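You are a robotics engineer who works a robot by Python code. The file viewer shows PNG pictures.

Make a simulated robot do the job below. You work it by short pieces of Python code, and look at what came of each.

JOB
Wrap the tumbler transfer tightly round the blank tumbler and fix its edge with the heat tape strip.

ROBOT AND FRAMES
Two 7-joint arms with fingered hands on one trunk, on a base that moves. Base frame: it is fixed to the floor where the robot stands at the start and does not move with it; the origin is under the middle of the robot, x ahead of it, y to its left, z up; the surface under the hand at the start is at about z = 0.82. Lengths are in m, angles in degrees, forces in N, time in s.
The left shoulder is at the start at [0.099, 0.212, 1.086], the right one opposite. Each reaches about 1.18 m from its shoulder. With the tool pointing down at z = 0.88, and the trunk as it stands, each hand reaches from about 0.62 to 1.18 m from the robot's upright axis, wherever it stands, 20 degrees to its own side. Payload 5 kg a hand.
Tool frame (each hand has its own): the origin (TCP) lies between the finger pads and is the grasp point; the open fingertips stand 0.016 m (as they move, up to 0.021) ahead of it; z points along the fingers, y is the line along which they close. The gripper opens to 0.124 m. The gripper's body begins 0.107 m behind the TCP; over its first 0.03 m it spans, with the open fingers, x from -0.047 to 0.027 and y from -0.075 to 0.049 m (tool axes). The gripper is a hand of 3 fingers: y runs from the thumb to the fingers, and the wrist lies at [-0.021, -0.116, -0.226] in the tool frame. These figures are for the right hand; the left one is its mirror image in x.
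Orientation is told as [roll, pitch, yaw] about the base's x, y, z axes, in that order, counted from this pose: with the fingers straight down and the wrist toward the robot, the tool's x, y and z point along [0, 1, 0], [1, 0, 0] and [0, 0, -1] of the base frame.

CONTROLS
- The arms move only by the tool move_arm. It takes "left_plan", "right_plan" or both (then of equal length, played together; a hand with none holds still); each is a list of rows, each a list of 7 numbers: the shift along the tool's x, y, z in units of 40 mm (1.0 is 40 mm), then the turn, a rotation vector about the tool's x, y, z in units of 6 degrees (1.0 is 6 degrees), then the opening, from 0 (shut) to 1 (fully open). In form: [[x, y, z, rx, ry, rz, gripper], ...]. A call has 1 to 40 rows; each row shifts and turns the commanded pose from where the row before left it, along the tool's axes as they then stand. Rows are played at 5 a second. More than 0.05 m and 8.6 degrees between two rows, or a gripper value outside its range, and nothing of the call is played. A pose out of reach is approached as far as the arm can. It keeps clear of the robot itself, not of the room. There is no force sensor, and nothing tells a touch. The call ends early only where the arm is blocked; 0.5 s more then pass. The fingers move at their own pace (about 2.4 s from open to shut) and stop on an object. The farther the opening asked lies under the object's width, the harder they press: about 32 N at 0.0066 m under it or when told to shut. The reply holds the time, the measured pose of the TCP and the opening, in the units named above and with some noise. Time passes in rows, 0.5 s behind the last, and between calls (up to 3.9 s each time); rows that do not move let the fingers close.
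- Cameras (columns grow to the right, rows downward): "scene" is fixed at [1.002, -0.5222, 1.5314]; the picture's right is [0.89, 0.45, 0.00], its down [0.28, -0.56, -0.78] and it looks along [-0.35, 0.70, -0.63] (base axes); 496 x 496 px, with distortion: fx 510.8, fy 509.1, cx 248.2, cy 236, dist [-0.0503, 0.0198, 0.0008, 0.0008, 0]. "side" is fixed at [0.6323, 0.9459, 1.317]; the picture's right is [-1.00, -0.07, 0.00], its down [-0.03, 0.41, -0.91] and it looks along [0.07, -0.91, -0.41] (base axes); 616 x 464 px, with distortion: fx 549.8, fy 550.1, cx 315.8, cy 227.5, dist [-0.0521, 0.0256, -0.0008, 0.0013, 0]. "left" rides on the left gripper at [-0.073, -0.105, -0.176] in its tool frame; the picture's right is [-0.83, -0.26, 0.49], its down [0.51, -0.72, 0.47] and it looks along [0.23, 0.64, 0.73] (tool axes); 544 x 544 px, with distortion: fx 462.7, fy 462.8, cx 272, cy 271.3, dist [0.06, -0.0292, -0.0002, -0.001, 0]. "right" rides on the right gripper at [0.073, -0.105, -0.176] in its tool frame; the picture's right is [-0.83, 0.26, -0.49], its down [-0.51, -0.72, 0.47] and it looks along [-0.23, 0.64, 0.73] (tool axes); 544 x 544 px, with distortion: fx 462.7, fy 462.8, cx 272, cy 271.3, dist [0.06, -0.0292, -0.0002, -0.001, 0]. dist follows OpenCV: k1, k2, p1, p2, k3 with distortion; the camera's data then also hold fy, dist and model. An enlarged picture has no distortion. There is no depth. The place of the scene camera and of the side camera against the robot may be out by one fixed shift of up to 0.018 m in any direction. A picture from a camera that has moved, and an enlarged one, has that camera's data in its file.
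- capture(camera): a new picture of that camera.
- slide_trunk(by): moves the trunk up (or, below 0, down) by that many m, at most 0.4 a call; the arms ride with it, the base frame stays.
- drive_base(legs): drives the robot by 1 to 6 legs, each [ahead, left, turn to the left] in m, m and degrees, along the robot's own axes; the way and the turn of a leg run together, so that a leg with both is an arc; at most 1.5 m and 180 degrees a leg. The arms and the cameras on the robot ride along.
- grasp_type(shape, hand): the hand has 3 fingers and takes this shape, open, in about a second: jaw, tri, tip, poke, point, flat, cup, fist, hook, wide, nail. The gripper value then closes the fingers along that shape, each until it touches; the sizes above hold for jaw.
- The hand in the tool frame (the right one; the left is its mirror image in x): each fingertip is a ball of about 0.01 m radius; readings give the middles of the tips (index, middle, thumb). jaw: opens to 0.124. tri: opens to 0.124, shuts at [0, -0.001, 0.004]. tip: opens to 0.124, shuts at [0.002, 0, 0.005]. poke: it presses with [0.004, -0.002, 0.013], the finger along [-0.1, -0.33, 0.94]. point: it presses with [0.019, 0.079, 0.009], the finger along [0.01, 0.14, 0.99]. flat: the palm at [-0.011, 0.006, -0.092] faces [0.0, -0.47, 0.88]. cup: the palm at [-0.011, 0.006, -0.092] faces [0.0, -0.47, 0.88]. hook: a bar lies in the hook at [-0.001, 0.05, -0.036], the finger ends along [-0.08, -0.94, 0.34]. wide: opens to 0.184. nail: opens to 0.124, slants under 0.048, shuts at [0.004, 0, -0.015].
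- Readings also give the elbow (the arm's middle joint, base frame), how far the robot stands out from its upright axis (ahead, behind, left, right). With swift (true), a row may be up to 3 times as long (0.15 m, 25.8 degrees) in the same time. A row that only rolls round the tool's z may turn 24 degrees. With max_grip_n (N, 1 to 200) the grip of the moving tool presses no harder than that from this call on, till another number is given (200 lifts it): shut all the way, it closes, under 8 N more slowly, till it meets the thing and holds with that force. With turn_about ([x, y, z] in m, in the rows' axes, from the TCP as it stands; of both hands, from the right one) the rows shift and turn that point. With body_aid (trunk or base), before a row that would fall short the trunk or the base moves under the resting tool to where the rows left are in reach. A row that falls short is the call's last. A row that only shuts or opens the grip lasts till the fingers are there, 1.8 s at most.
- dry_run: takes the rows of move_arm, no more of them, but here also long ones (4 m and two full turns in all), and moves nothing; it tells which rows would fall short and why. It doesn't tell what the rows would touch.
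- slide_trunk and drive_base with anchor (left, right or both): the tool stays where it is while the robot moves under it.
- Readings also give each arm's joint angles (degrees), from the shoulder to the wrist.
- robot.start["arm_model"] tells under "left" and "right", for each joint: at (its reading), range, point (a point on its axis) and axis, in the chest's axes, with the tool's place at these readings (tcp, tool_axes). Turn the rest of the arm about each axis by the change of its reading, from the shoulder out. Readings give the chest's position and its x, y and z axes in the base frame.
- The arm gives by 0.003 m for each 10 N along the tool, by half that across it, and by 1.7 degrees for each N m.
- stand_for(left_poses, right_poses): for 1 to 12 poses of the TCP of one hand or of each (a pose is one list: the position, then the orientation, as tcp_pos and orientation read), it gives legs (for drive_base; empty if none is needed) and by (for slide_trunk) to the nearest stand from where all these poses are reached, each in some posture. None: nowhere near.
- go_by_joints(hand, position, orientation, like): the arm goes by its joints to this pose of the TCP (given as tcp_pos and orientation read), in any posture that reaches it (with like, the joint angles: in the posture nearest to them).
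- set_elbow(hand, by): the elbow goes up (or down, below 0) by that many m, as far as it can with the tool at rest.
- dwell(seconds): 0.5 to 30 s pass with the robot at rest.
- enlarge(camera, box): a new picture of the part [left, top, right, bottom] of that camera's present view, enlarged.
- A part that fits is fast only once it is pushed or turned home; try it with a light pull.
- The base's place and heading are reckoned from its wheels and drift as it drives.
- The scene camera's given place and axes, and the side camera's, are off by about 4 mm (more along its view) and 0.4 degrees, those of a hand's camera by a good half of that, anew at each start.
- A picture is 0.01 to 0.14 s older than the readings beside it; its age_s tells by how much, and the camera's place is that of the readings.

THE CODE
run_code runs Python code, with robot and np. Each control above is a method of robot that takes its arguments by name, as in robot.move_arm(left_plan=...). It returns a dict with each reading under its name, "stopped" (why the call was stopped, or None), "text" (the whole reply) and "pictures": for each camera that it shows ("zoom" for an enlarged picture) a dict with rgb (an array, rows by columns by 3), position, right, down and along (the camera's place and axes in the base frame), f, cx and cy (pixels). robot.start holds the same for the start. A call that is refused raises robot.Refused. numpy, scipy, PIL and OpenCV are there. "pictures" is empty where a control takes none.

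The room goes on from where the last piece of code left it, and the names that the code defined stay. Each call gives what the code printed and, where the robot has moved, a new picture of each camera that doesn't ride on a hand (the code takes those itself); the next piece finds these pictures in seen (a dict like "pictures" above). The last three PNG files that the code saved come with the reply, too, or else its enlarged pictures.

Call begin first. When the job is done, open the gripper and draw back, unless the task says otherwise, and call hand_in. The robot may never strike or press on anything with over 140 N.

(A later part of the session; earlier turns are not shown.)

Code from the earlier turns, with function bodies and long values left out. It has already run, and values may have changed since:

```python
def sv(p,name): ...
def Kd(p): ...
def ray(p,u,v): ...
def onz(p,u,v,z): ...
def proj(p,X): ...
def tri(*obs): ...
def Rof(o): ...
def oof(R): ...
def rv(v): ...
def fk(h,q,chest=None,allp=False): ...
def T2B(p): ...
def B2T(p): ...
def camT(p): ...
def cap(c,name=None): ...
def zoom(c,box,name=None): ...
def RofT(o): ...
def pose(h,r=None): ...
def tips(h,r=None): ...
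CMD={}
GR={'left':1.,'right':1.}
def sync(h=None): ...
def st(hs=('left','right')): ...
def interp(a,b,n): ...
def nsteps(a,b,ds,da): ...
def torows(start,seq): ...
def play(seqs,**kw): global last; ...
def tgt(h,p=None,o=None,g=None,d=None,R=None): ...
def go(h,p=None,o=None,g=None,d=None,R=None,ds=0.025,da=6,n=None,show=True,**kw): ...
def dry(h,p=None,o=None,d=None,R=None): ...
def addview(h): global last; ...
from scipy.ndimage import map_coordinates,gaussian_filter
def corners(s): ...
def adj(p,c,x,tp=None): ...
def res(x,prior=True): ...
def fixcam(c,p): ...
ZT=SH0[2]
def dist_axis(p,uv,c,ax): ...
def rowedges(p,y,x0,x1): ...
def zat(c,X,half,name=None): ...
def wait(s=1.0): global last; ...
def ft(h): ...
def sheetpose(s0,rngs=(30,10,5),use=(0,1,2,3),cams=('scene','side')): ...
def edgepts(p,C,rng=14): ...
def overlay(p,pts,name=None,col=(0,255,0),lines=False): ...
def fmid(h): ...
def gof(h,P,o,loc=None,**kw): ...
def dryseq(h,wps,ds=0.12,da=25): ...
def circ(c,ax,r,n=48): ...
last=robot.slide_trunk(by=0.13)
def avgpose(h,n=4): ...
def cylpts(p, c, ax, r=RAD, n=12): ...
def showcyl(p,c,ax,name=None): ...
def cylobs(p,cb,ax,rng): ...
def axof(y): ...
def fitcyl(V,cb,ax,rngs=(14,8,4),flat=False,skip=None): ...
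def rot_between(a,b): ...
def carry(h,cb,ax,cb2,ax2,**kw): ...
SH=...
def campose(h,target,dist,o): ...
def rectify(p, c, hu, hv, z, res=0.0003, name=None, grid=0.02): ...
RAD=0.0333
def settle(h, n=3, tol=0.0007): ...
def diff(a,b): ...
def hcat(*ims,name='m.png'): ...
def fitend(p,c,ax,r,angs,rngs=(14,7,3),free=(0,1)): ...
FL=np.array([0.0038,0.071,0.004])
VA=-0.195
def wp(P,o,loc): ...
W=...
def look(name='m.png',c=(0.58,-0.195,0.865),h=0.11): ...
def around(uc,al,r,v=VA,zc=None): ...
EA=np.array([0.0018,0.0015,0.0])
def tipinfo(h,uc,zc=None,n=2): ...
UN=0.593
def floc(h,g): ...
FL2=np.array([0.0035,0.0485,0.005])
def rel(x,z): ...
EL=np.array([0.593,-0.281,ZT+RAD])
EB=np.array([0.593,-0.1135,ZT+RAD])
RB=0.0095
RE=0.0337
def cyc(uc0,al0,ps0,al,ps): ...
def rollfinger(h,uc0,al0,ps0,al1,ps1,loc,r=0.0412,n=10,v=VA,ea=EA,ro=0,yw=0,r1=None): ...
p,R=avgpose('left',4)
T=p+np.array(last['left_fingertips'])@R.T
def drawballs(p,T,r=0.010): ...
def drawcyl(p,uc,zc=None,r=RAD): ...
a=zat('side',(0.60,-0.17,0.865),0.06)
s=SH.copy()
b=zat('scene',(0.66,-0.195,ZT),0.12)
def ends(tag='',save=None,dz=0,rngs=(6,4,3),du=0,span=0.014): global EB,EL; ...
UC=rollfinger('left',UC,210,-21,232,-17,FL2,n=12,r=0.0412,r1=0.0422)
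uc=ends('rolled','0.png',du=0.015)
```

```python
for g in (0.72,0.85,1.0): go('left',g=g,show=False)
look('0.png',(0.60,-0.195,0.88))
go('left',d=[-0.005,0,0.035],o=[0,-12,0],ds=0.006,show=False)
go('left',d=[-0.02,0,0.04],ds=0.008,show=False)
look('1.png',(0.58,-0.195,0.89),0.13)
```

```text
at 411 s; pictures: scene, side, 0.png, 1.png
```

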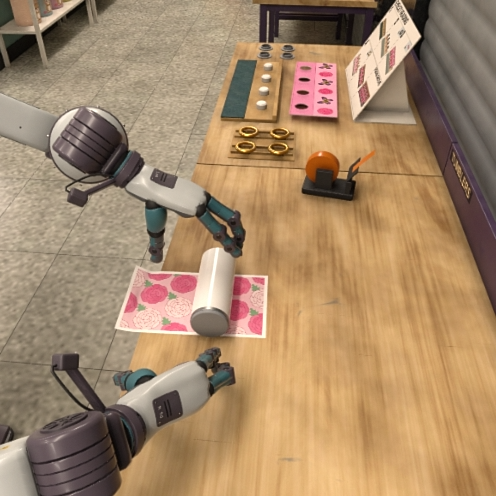

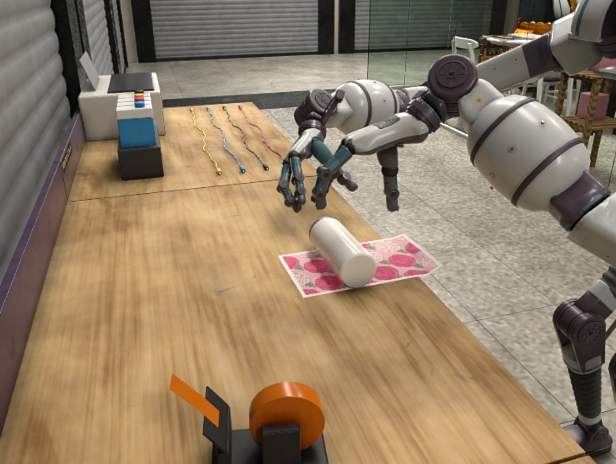

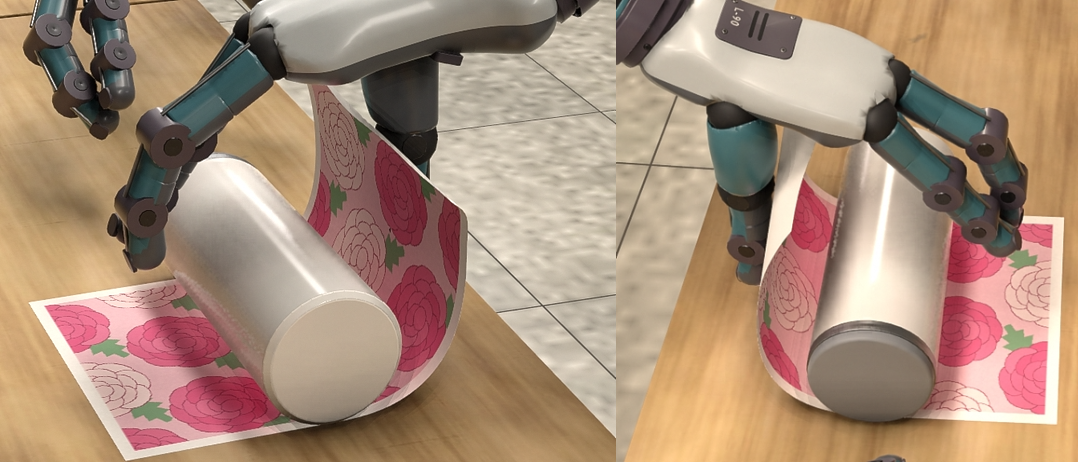

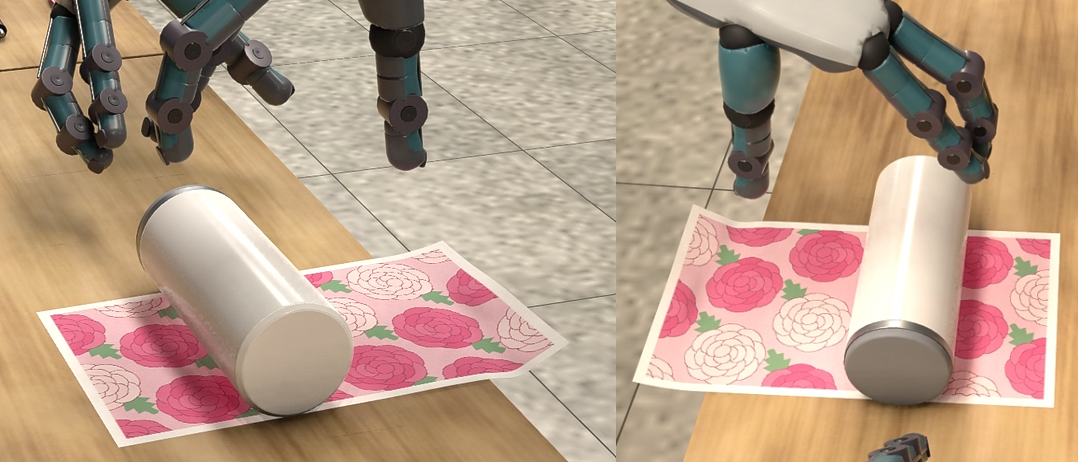

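```python
go('left',[0.50,-0.12,0.97],[0,-12,0],show=False)
uc=ends('now','0.png',du=0.004)
SH[0]=0.582;SH[3]=np.radians(2)
SH,ps=sheetpose(SH,use=(0,1,2),rngs=(12,8,5))
print('L1',uc-(SH[0]-0.135),'left edge v at nip',SH[1]+0.08+(uc-SH[0])*SH[3])
go('right',[0.58,-0.42,0.95],[45,0,0],show=False)
last=robot.grasp_type(shape='point',hand='right');ft('right');st(['right'])
a=zat('side',[0.60,-0.42,0.98],0.14);b=zat('scene',[0.60,-0.42,0.98],0.14);hcat(a,b,name='1.png')
```

```text
now bottom [ 0.6177 -0.1127] lid [ 0.6249 -0.2832] yaw 2.41
sheet [ 0.5831 -0.1972] deg 1.6 med res 0.13718416527141644
L1 0.17321363356684882 left edge v at nip -0.11615900112149767
right point 0.0002 [[0.0191, 0.0821, -0.0028], [-0.0132, -0.0111, -0.0622], [0.0236, 0.0404, -0.0347]]
right p [ 0.5759 -0.42    0.9509] o [45.2  0.1  0. ] gap 0.0002 err mm [-4.1  0.   0.9] deg [ 0.2  0.1 -0. ] q [74.1, 59.7, -45.7, 103.9, -98.1, 43.4, -134.8]
at 415 s; pictures: scene, side, 0.png, 1.png
```

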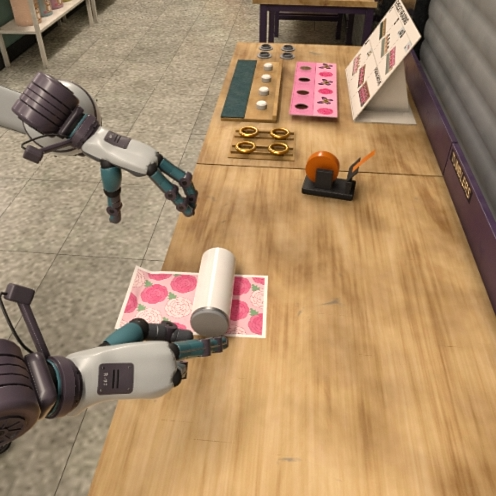

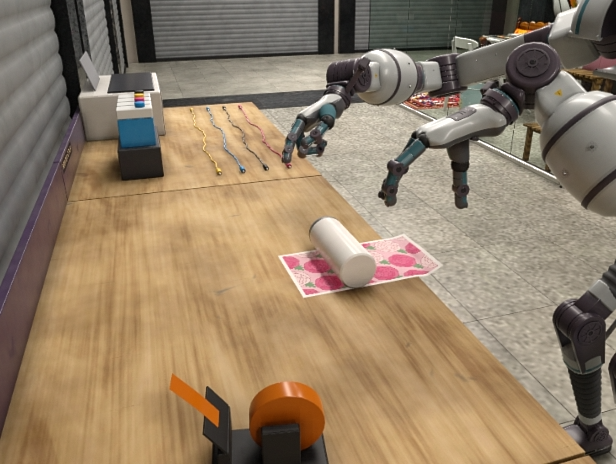

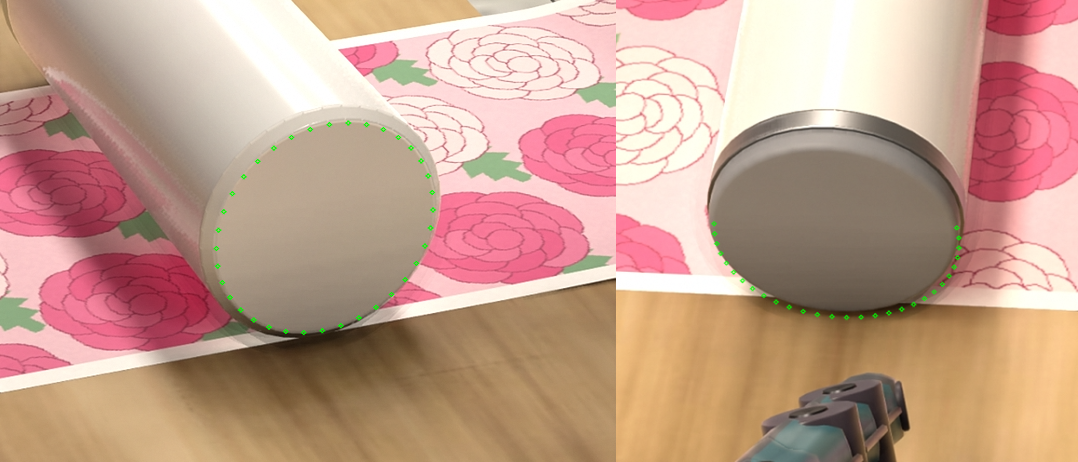

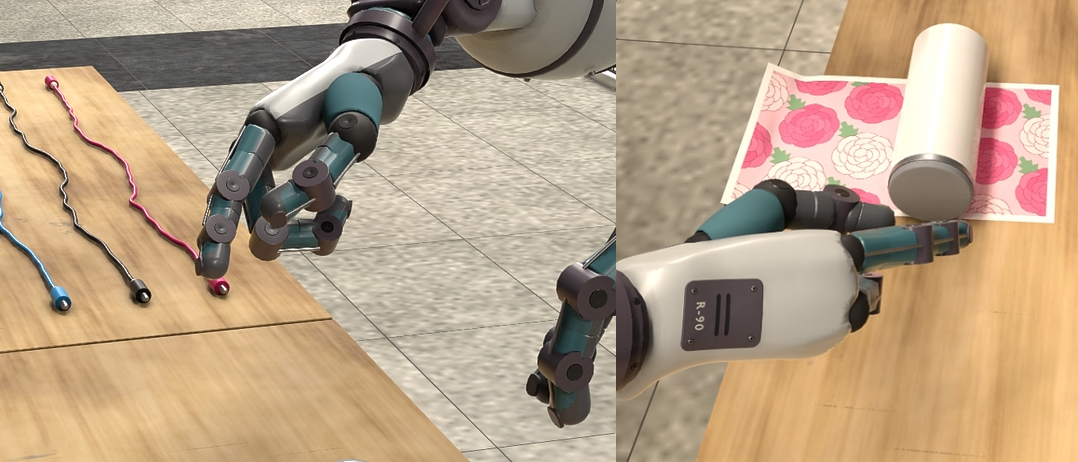

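```python
UN=0.6213;VA=-0.196;YW=2
GR['right']=0.0
def RA(pt,yw=None): return Rof([0,pt,YW if yw is None else yw])
for P,o in W[:3]: gof('left',P,o,FL,ds=0.02,da=4,show=False)
gof('left',[0.455,VA,0.772],RA(-75),FL,ds=0.02,show=False)
gof('left',[0.482,VA,0.772],RA(-75),FL,ds=0.008,show=False)
for x_,z_,pt in [(-140,12,-75),(-112,20,-72),(-88,29,-66),(-66,42,-56)]:
    gof('left',rel(x_,z_),RA(pt),FL,ds=0.006,da=2,show=False)
print(tips('left'))
look('0.png',(0.58,-0.195,0.89),0.12)
```

```text
[[ 0.5567 -0.2069  0.8636]
 [ 0.5577 -0.1832  0.864 ]
 [ 0.475  -0.2006  0.7453]]
at 431 s; pictures: scene, side, 0.png
```

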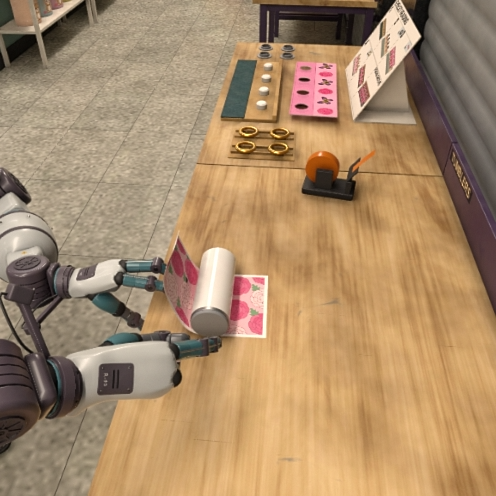

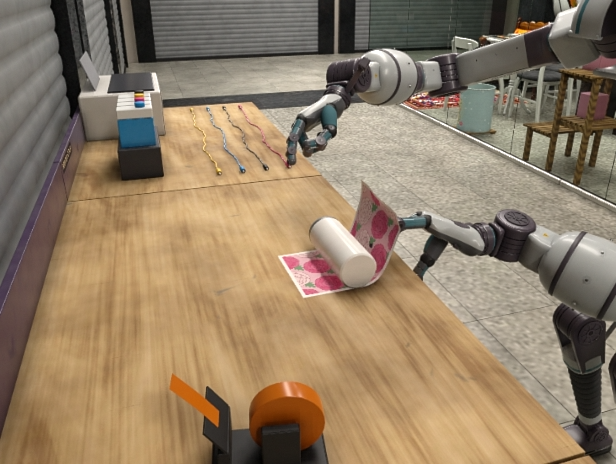

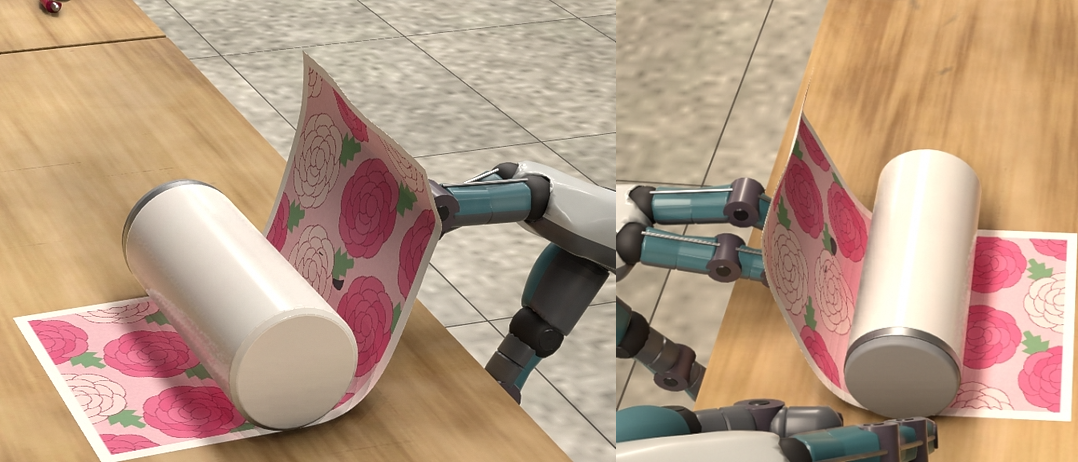

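```python
for x_,z_,pt in [(-50,56,-46),(-37,67,-38),(-24,74.5,-31),(-14,77.5,-26),(-8,78.5,-25)]:
    gof('left',rel(x_,z_),RA(pt),FL,ds=0.004,da=2,show=False)
uc=ends('swept')
look('0.png',(0.62,-0.195,0.88),0.10)
UN=uc
gof('left',around(UN,171,0.0412,VA)+EA,RA(-25),FL,n=3);tipinfo('left',UN)
UC=rollfinger('left',UN,171,-25,191,-25,FL,n=10,v=VA,yw=YW);print(UC)
uc=ends('rolled',du=UC-UN);tipinfo('left',uc)
look('1.png',(0.63,-0.195,0.87),0.09)
```

```text
swept bottom [ 0.621  -0.1121] lid [ 0.627  -0.2811] yaw 2.04
left p [ 0.5504 -0.2033  0.8707] o [  0.4 -25.5   1.7] gap 0.1221 err mm [-3.1 -2.7  1.4] deg [ 0.4 -0.5 -0.1] q [56.3, 16.7, -42.5, 116.7, -14.4, -82.0, 47.0]
   left I [ 0.6164 -0.2101  0.8988] alpha 170.1 r 44.5
   left M [ 0.6178 -0.1854  0.8975] alpha 171.7 r 43.0
   left T [ 0.4862 -0.2051  0.8378] alpha 82.9 r 138.9
0.6390988701267175
rolled bottom [ 0.6472 -0.111 ] lid [ 0.6505 -0.2793] yaw 1.13
   left I [ 0.6461 -0.2082  0.8991] alpha 176.5 r 44.2
   left M [ 0.6465 -0.1834  0.8971] alpha 176.8 r 42.2
   left T [ 0.5163 -0.2049  0.8373] alpha 82.4 r 133.7
at 444 s; pictures: scene, side, 0.png, 1.png
```

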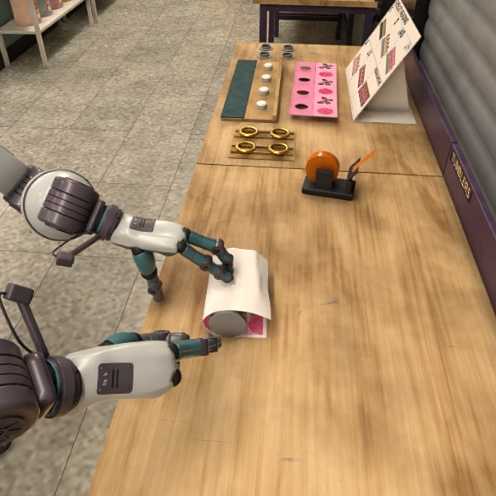

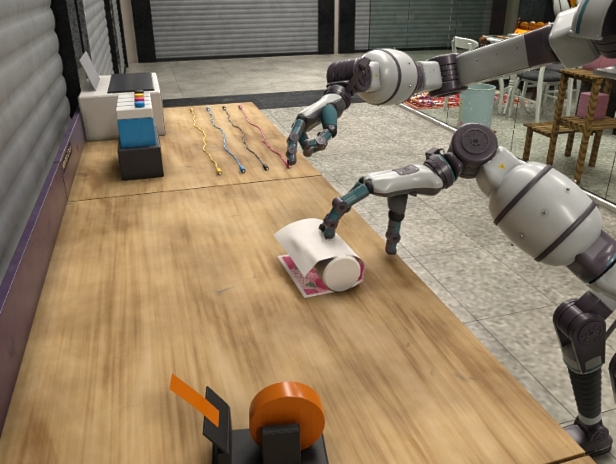

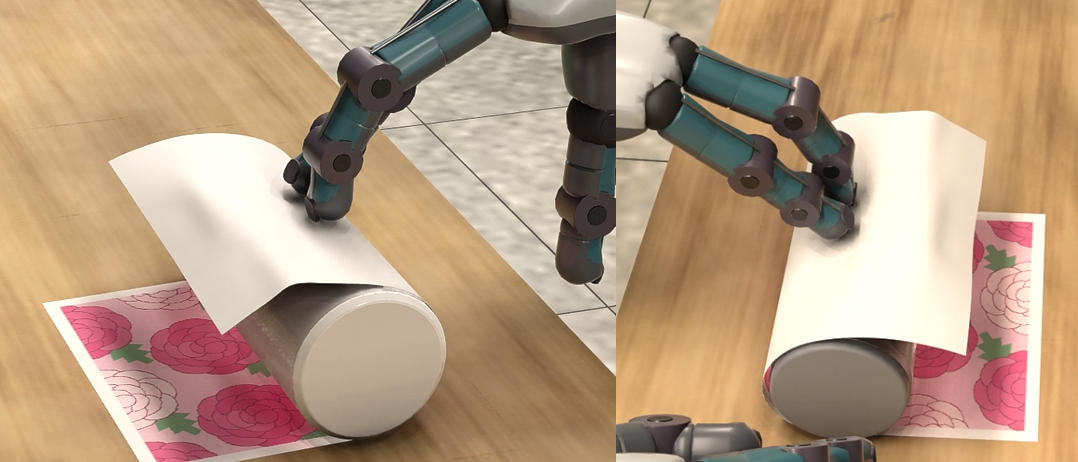

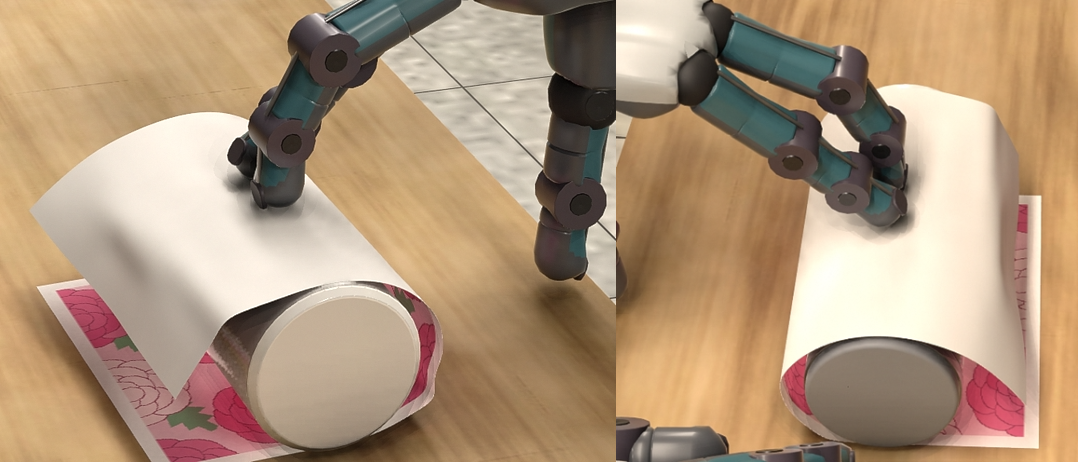

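```python
UN=uc
gof('left',around(UN,178,0.0452,VA)+EA,RA(-25),FL,n=2,show=False)
for al in (184,190,196):
    gof('left',around(UN,al,0.0452,VA)+EA,RA(-25),FL,n=2,show=False)
uc=ends('wiped',span=0.008);tipinfo('left',uc)
look('0.png',(0.655,-0.195,0.86),0.08)
```

```text
wiped bottom [ 0.6478 -0.112 ] lid [ 0.6581 -0.2813] yaw 3.49
   left I [ 0.6619 -0.2084  0.8978] alpha 191.7 r 43.8
   left M [ 0.6621 -0.1838  0.8971] alpha 192.3 r 43.1
   left T [ 0.5309 -0.2041  0.8386] alpha 82.4 r 123.2
at 450 s; pictures: scene, side, 0.png
```

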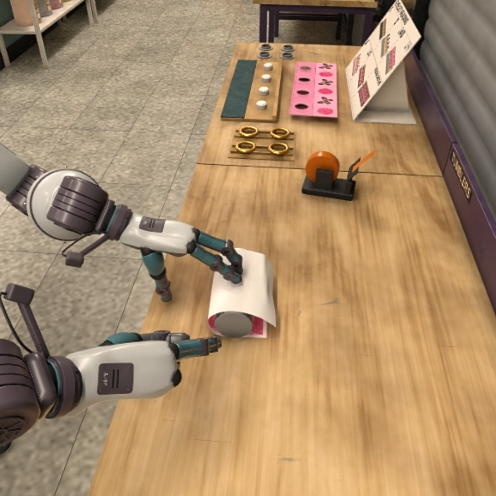

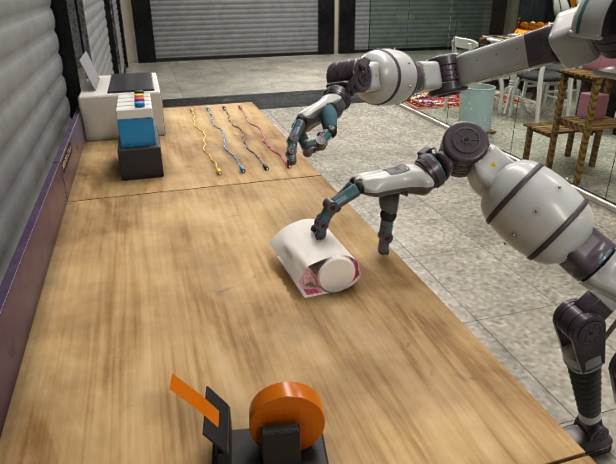

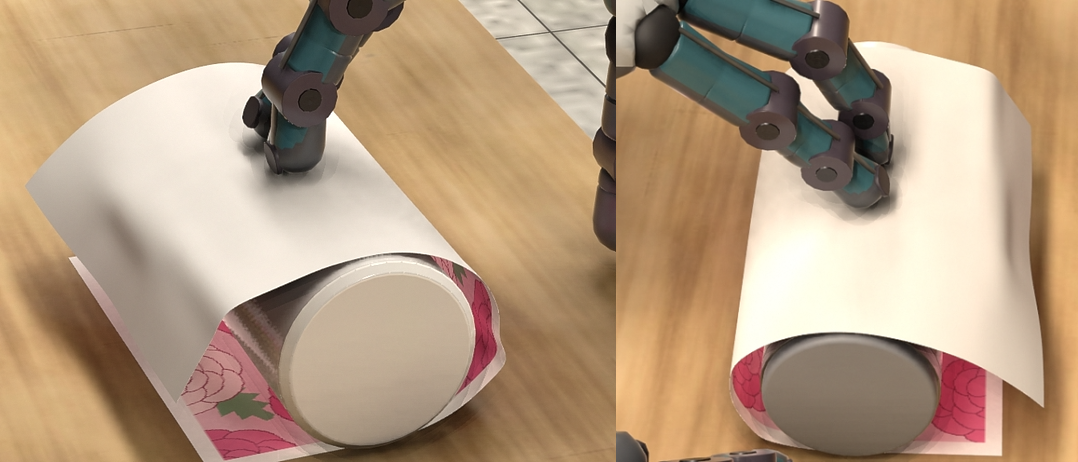

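```python
Pn=around(UN,196,0.0452,VA)+EA
Rn=rv([1.5,0,0])@RA(-25,1.5)
gof('left',Pn+[0,0,-0.0005],Rn,FL,n=2,show=False)
for k in (1,2,3):
    gof('left',Pn+[0,0,-0.0005-0.0013*k],Rn,FL,n=2,show=False)
    uc=ends(k,span=0.008,du=-0.002)
st(['left']);tipinfo('left',uc)
look('0.png',(0.655,-0.195,0.86),0.08)
```

```text
1 bottom [ 0.6464 -0.1145] lid [ 0.6644 -0.2819] yaw 6.13
2 bottom [ 0.6459 -0.1151] lid [ 0.6664 -0.2806] yaw 7.07
3 bottom [ 0.6362 -0.1164] lid [ 0.671  -0.2803] yaw 11.99
left p [ 0.5946 -0.2006  0.8684] o [  1.6 -26.    0.9] gap 0.1212 err mm [-2.6 -1.2  0.9] deg [-0.  -1.   0.1] q [59.4, 15.9, -41.8, 110.7, -13.0, -78.4, 45.9]
   left I [ 0.6551 -0.2071  0.8903] alpha 182.5 r 35.3
   left M [ 0.6616 -0.1829  0.8963] alpha 191.0 r 42.1
   left T [ 0.5302 -0.2013  0.8349] alpha 80.8 r 125.0
at 457 s; pictures: scene, side, 0.png
```

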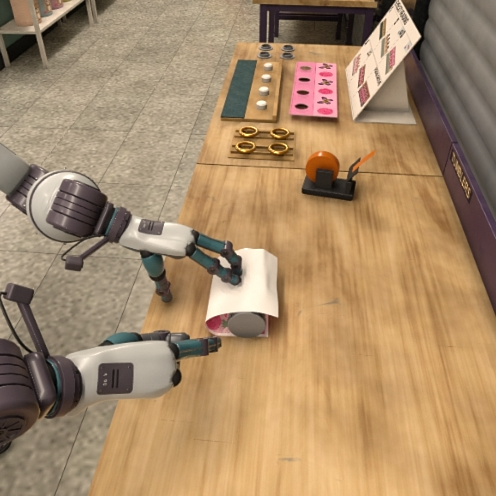

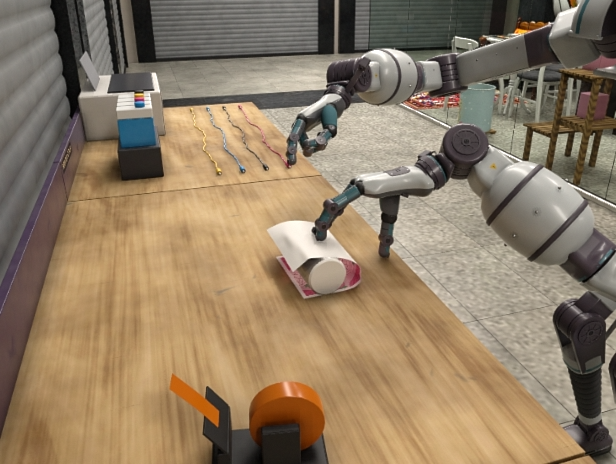

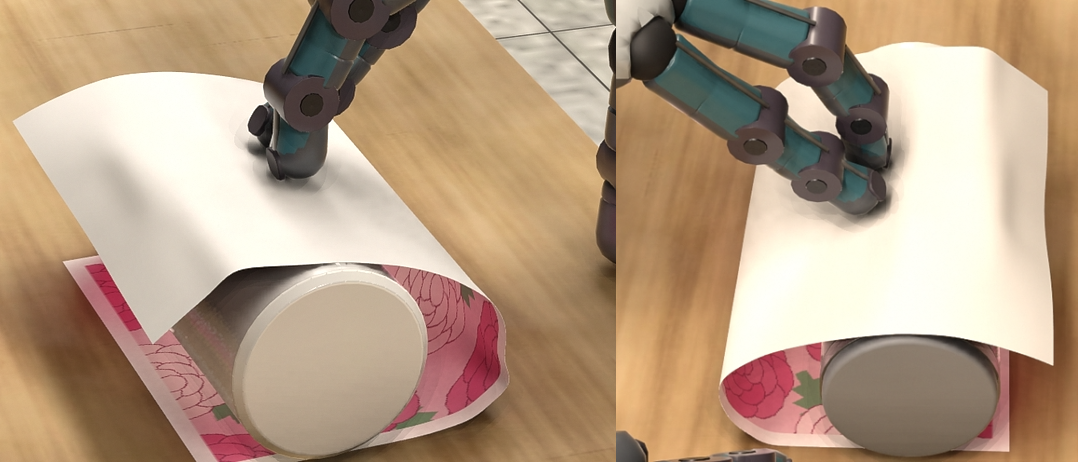

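```python
go('left',d=[0,0,0.012],ds=0.003,show=False)
look('0.png',(0.66,-0.195,0.87),0.10)
go('left',d=[-0.02,0,0.03],ds=0.006,show=False)
go('left',d=[-0.04,0,0.03],ds=0.008,show=False)
wait(0.5)
look('1.png',(0.64,-0.195,0.89),0.13)
```

```text
at 466 s; pictures: scene, side, 0.png, 1.png
```

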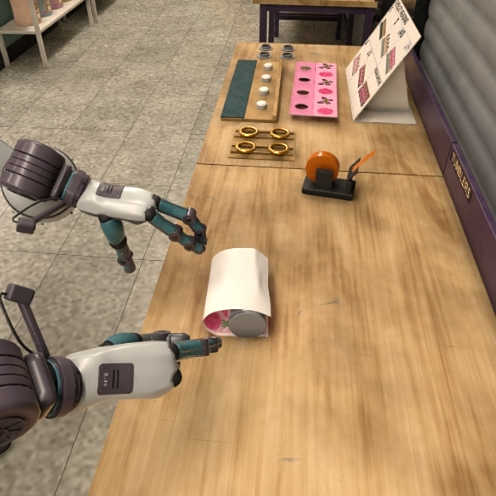

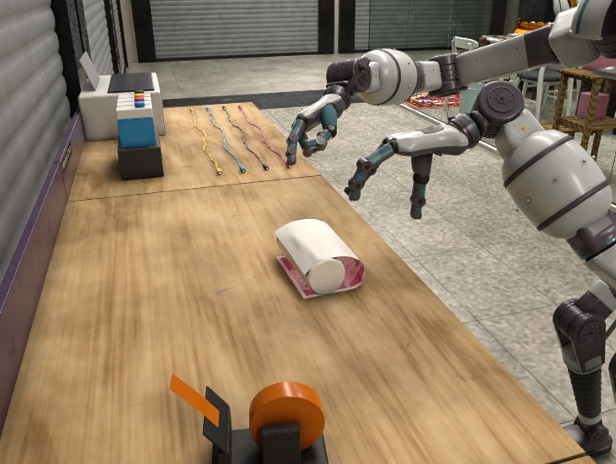

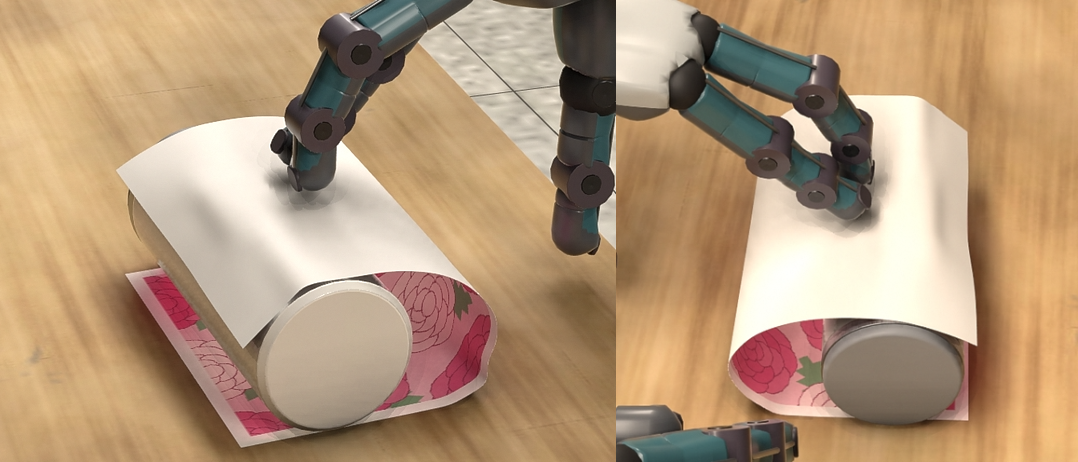

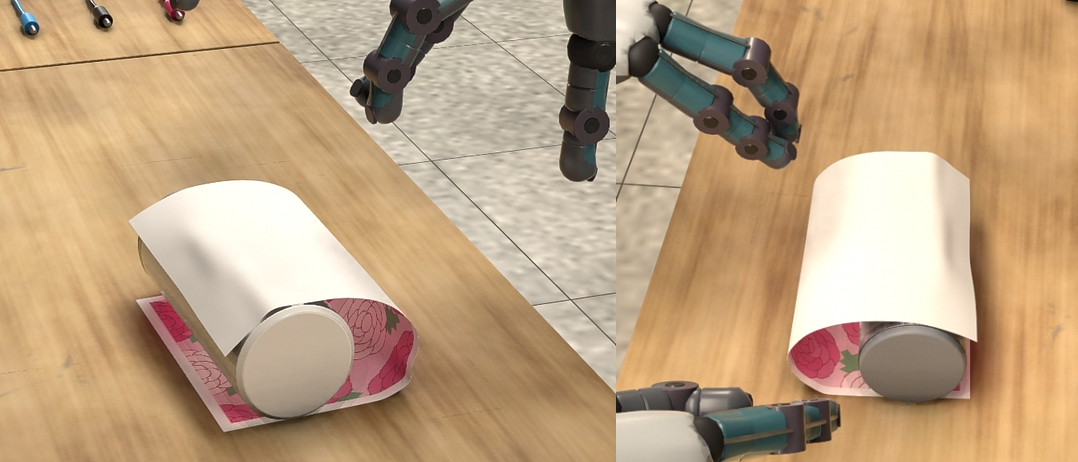

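```python
a=zat('side',(0.655,-0.125,0.855),0.05,'0.png');b=zat('scene',(0.665,-0.27,0.855),0.06,'1.png')
EBa,EBb=a,b
```

```text
at 466 s; pictures: 0.png, 1.png
```

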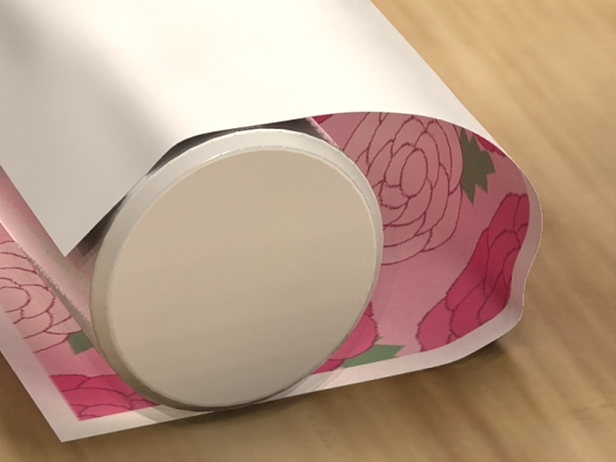

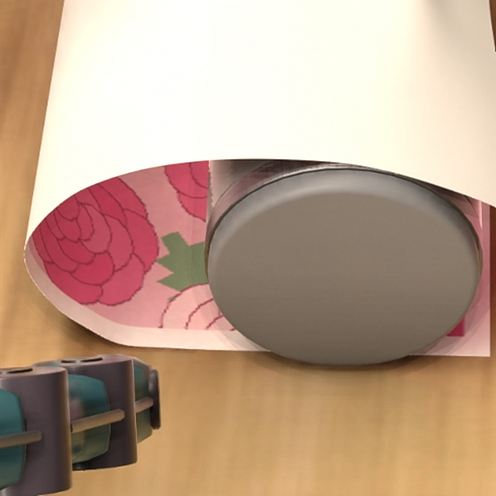

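```python
print(onz(EBa,245,277,ZT+RAD),onz(EBb,344,276,ZT+RAD))
def facefit(p,c,ax,r,span):
    # finds the flat end face: a disc of even colour whose rim is an edge
    im=np.stack([gaussian_filter(np.asarray(p['rgb'])[...,k].astype(float),1.2) for k in range(3)],-1)
    g=np.sqrt(sum(np.hypot(*np.gradient(im[...,k]))**2 for k in range(3)));gi=np.minimum(g,5);ge=np.minimum(gaussian_filter(g,1.0),5)
    e1=np.cross(ax,[0,0,1.]);e1/=np.linalg.norm(e1);e2=np.cross(e1,ax);t=np.radians(np.arange(0,360,9))
    ring=np.outer(np.cos(t),e1)+np.outer(np.sin(t),e2);inner=np.vstack([ring*r*k for k in (0.55,0.7,0.8,0.88)]);P=np.vstack([ring*r,inner])
    def sc(cc):
        uv=proj(p,cc+P);n=len(t)
        return map_coordinates(ge,[uv[:n,1],uv[:n,0]],order=1,cval=0).mean()-3*map_coordinates(gi,[uv[n:,1],uv[n:,0]],order=1,cval=3).mean()
    best=c
    for sp,se,stp in((span,0.008,0.002),(0.002,0.002,0.0004)):
        C=[best+[d,e,0] for d in np.arange(-sp,sp+1e-6,stp) for e in np.arange(-se,se+1e-6,stp)];S=[sc(k) for k in C];best=C[int(np.argmax(S))]
    return best,best+ring*r,max(S)
def ends(tag='',save=None,dz=0,du=0,span=0.024):
    global EB,EL
    EB[0]+=du;EL[0]+=du;EB[2]=EL[2]=ZT+RAD+dz
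    ax=EL-EB;ax/=np.linalg.norm(ax)
    a=zat('side',EB,0.065);b=zat('scene',EL,0.07)
    EB,pa,s1=facefit(a,EB,ax,0.0305,span);EL,pb,s2=facefit(b,EL,ax,0.0318,span)
    print(tag,'bottom',EB[:2],'lid',EL[:2],'yaw',round(np.degrees(np.arctan2(EL[0]-EB[0],EB[1]-EL[1])),2),'scores',round(s1,1),round(s2,1))
    if save: hcat(overlay(a,pa),overlay(b,pb),name=save)
    return (EB[0]+EL[0])/2
EB=onz(EBa,245,277,ZT+RAD);EL=onz(EBb,344,276,ZT+RAD)
uc=ends('now','0.png')
b=zat('scene',(0.67,-0.195,ZT),0.13)
rectify(b,[0.67,-0.195],0.08,0.11,ZT,res=0.0004,name='1.png');
rectify(zat('side',(0.67,-0.195,ZT),0.08),[0.67,-0.195],0.08,0.11,ZT,res=0.0004,name='2.png');
```

```text
[ 0.6745 -0.1102  0.855 ] [ 0.6894 -0.2765  0.855 ]
now bottom [ 0.6749 -0.1102] lid [ 0.6894 -0.2773] yaw 4.97 scores 2.7 2.8
at 466 s; pictures: 0.png, 1.png, 2.png
```

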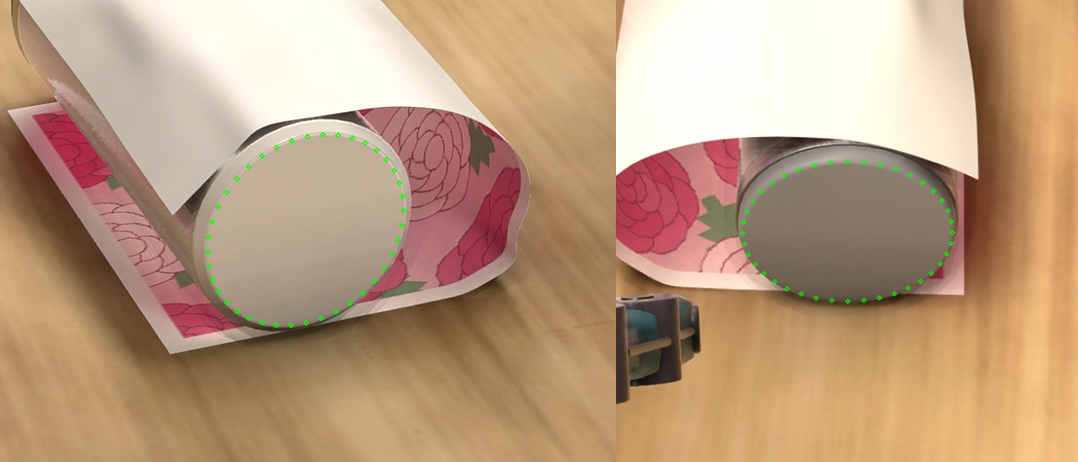

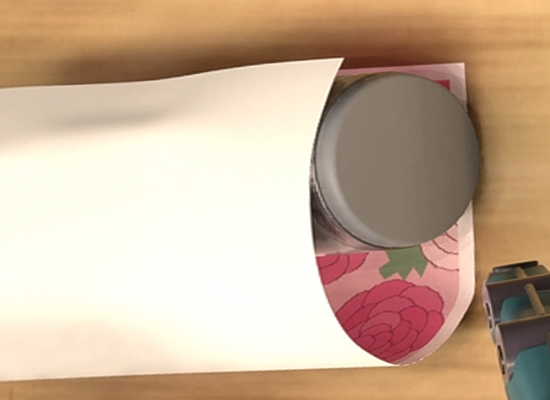

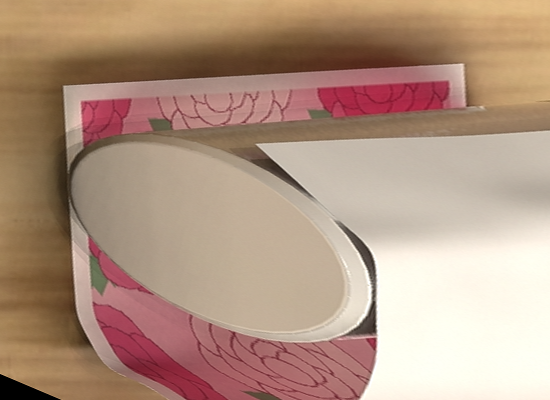

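```python
go('left',[0.66,-0.135,0.99],[-10,20,0],show=False);wait(0.5)
pl=cap('left');pr=cap('right','r.png')
im,us,vs=rectify(pl,[0.67,-0.195],0.08,0.11,ZT+0.05,res=0.0003,name='a.png');print(pl['position'],us[0],vs[0])
sa=zat('side',(0.68,-0.195,0.86),0.07,'b.png')
```

```text
[ 0.6251 -0.1786  1.1989] 0.75 -0.085
at 469 s; pictures: scene, side, r.png, a.png, b.png
```

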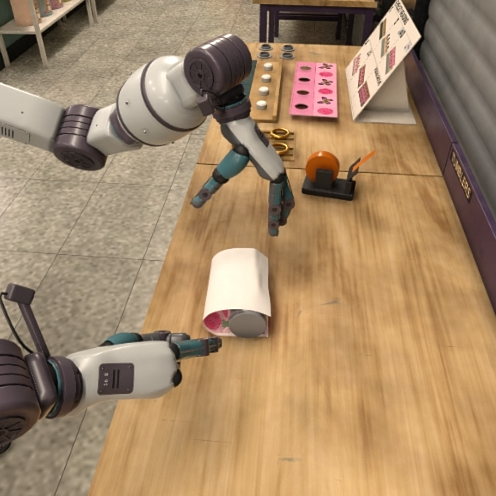

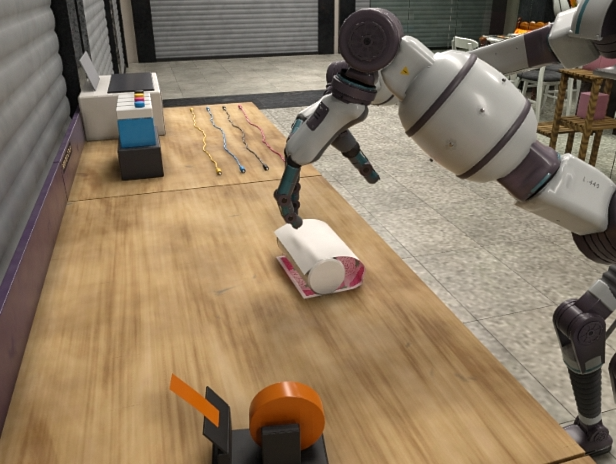

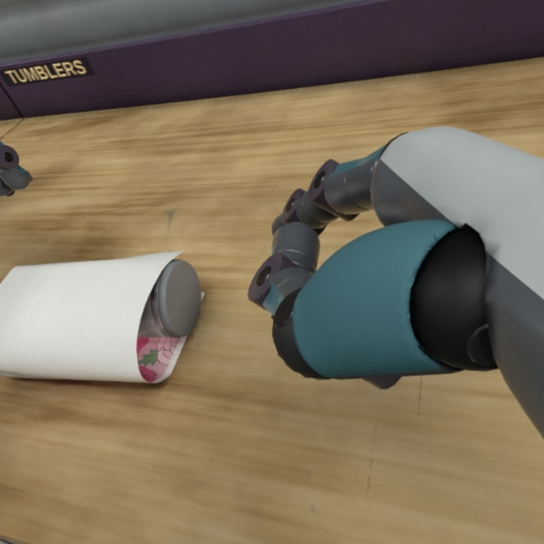

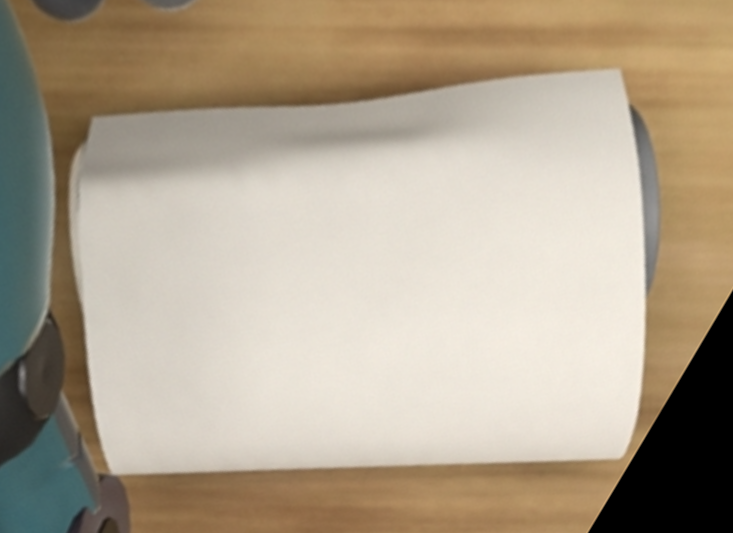

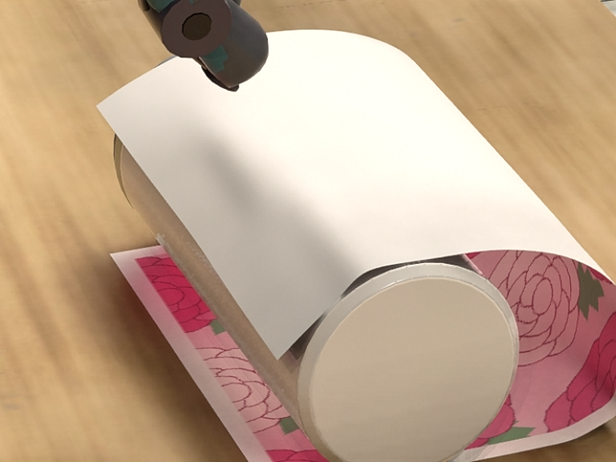

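```python
UN=0.682;VA=-0.192;YW=3
go('left',[0.60,-0.17,0.99],[0,-20,YW],show=False)
go('left',g=0.66,show=False);go('left',g=0.70,show=False);ft('left')
TL2=np.array([0,-0.0545,0.004]);FL2=np.array([0.0035,0.053,0.005])
def rel(x,z): return np.array([UN+x/1000,VA+x/1000*np.radians(YW),ZT+z/1000])+EA
gof('left',rel(-92,70)+[0,-0.0035,0],RA(-37),TL2,show=False)
gof('left',rel(-90,22)+[0,-0.0035,0],RA(-37),TL2,ds=0.01,show=False)
print(tips('left'))
look('0.png',(0.665,-0.195,0.865),0.09)
gof('left',rel(-82,23)+[0,-0.0035,0],RA(-37),TL2,ds=0.003,show=False)
gof('left',rel(-70,34)+[0,-0.0035,0],RA(-35),TL2,ds=0.003,show=False)
print(tips('left'));uc=ends('pushed')
look('1.png',(0.665,-0.195,0.865),0.09)
```

```text
left jaw 0.0862 [[-0.0075, 0.0524, 0.0047], [0.0146, 0.0531, 0.0048], [-0.0003, -0.0535, 0.0044]]
[[ 0.6786 -0.2043  0.9043]
 [ 0.678  -0.1822  0.9046]
 [ 0.5936 -0.2018  0.8408]]
[[ 0.6993 -0.2026  0.9133]
 [ 0.6987 -0.1805  0.9137]
 [ 0.6119 -0.2003  0.8532]]
pushed bottom [ 0.6749 -0.1102] lid [ 0.6894 -0.2781] yaw 4.95 scores 2.8 2.6
at 478 s; pictures: scene, side, 0.png, 1.png
```

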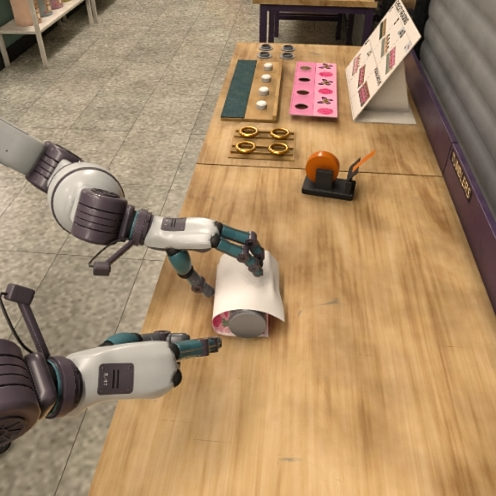

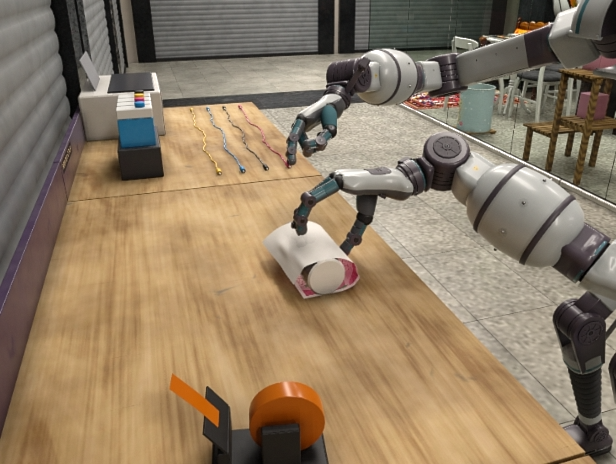

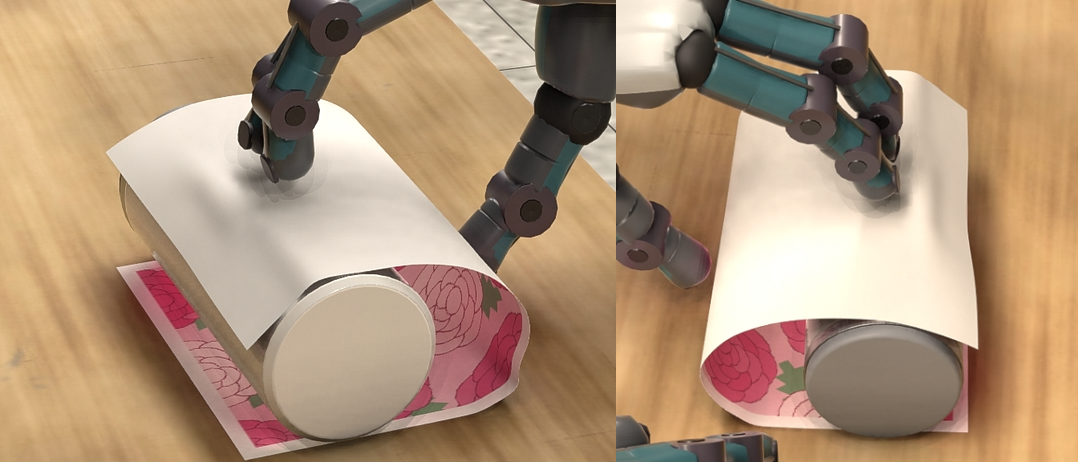

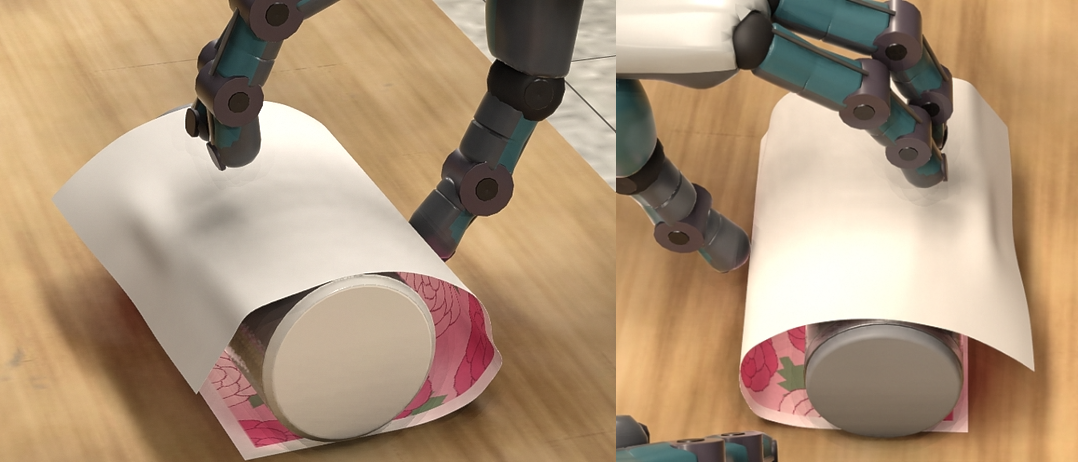

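```python
gof('left',rel(-70,34)+[0,-0.0035,0],RA(-18),TL2,ds=0.004,da=1.5,show=False)
uc=ends('down');T=tipinfo('left',uc)
look('0.png',(0.675,-0.195,0.86),0.085)
go('left',d=[-0.012,-0.0006,-0.002],ds=0.0015,show=False)
uc=ends('back12',du=-0.008);T=tipinfo('left',uc)
look('1.png',(0.675,-0.195,0.86),0.085)
```

```text
down bottom [ 0.6745 -0.1106] lid [ 0.6894 -0.2777] yaw 5.11 scores 3.0 2.7
   left I [ 0.7132 -0.2008  0.8859] alpha 225.3 r 43.9
   left M [ 0.7127 -0.1787  0.886 ] alpha 224.8 r 43.7
   left T [ 0.6121 -0.199   0.8534] alpha 88.7 r 69.8
back12 bottom [ 0.6557 -0.111 ] lid [ 0.6698 -0.2797] yaw 4.79 scores 3.0 2.8
   left I [ 0.7015 -0.202   0.8835] alpha 233.6 r 48.1
   left M [ 0.701  -0.1798  0.8836] alpha 233.1 r 47.8
   left T [ 0.6004 -0.2002  0.8511] alpha 86.4 r 62.5
at 486 s; pictures: scene, side, 0.png, 1.png
```

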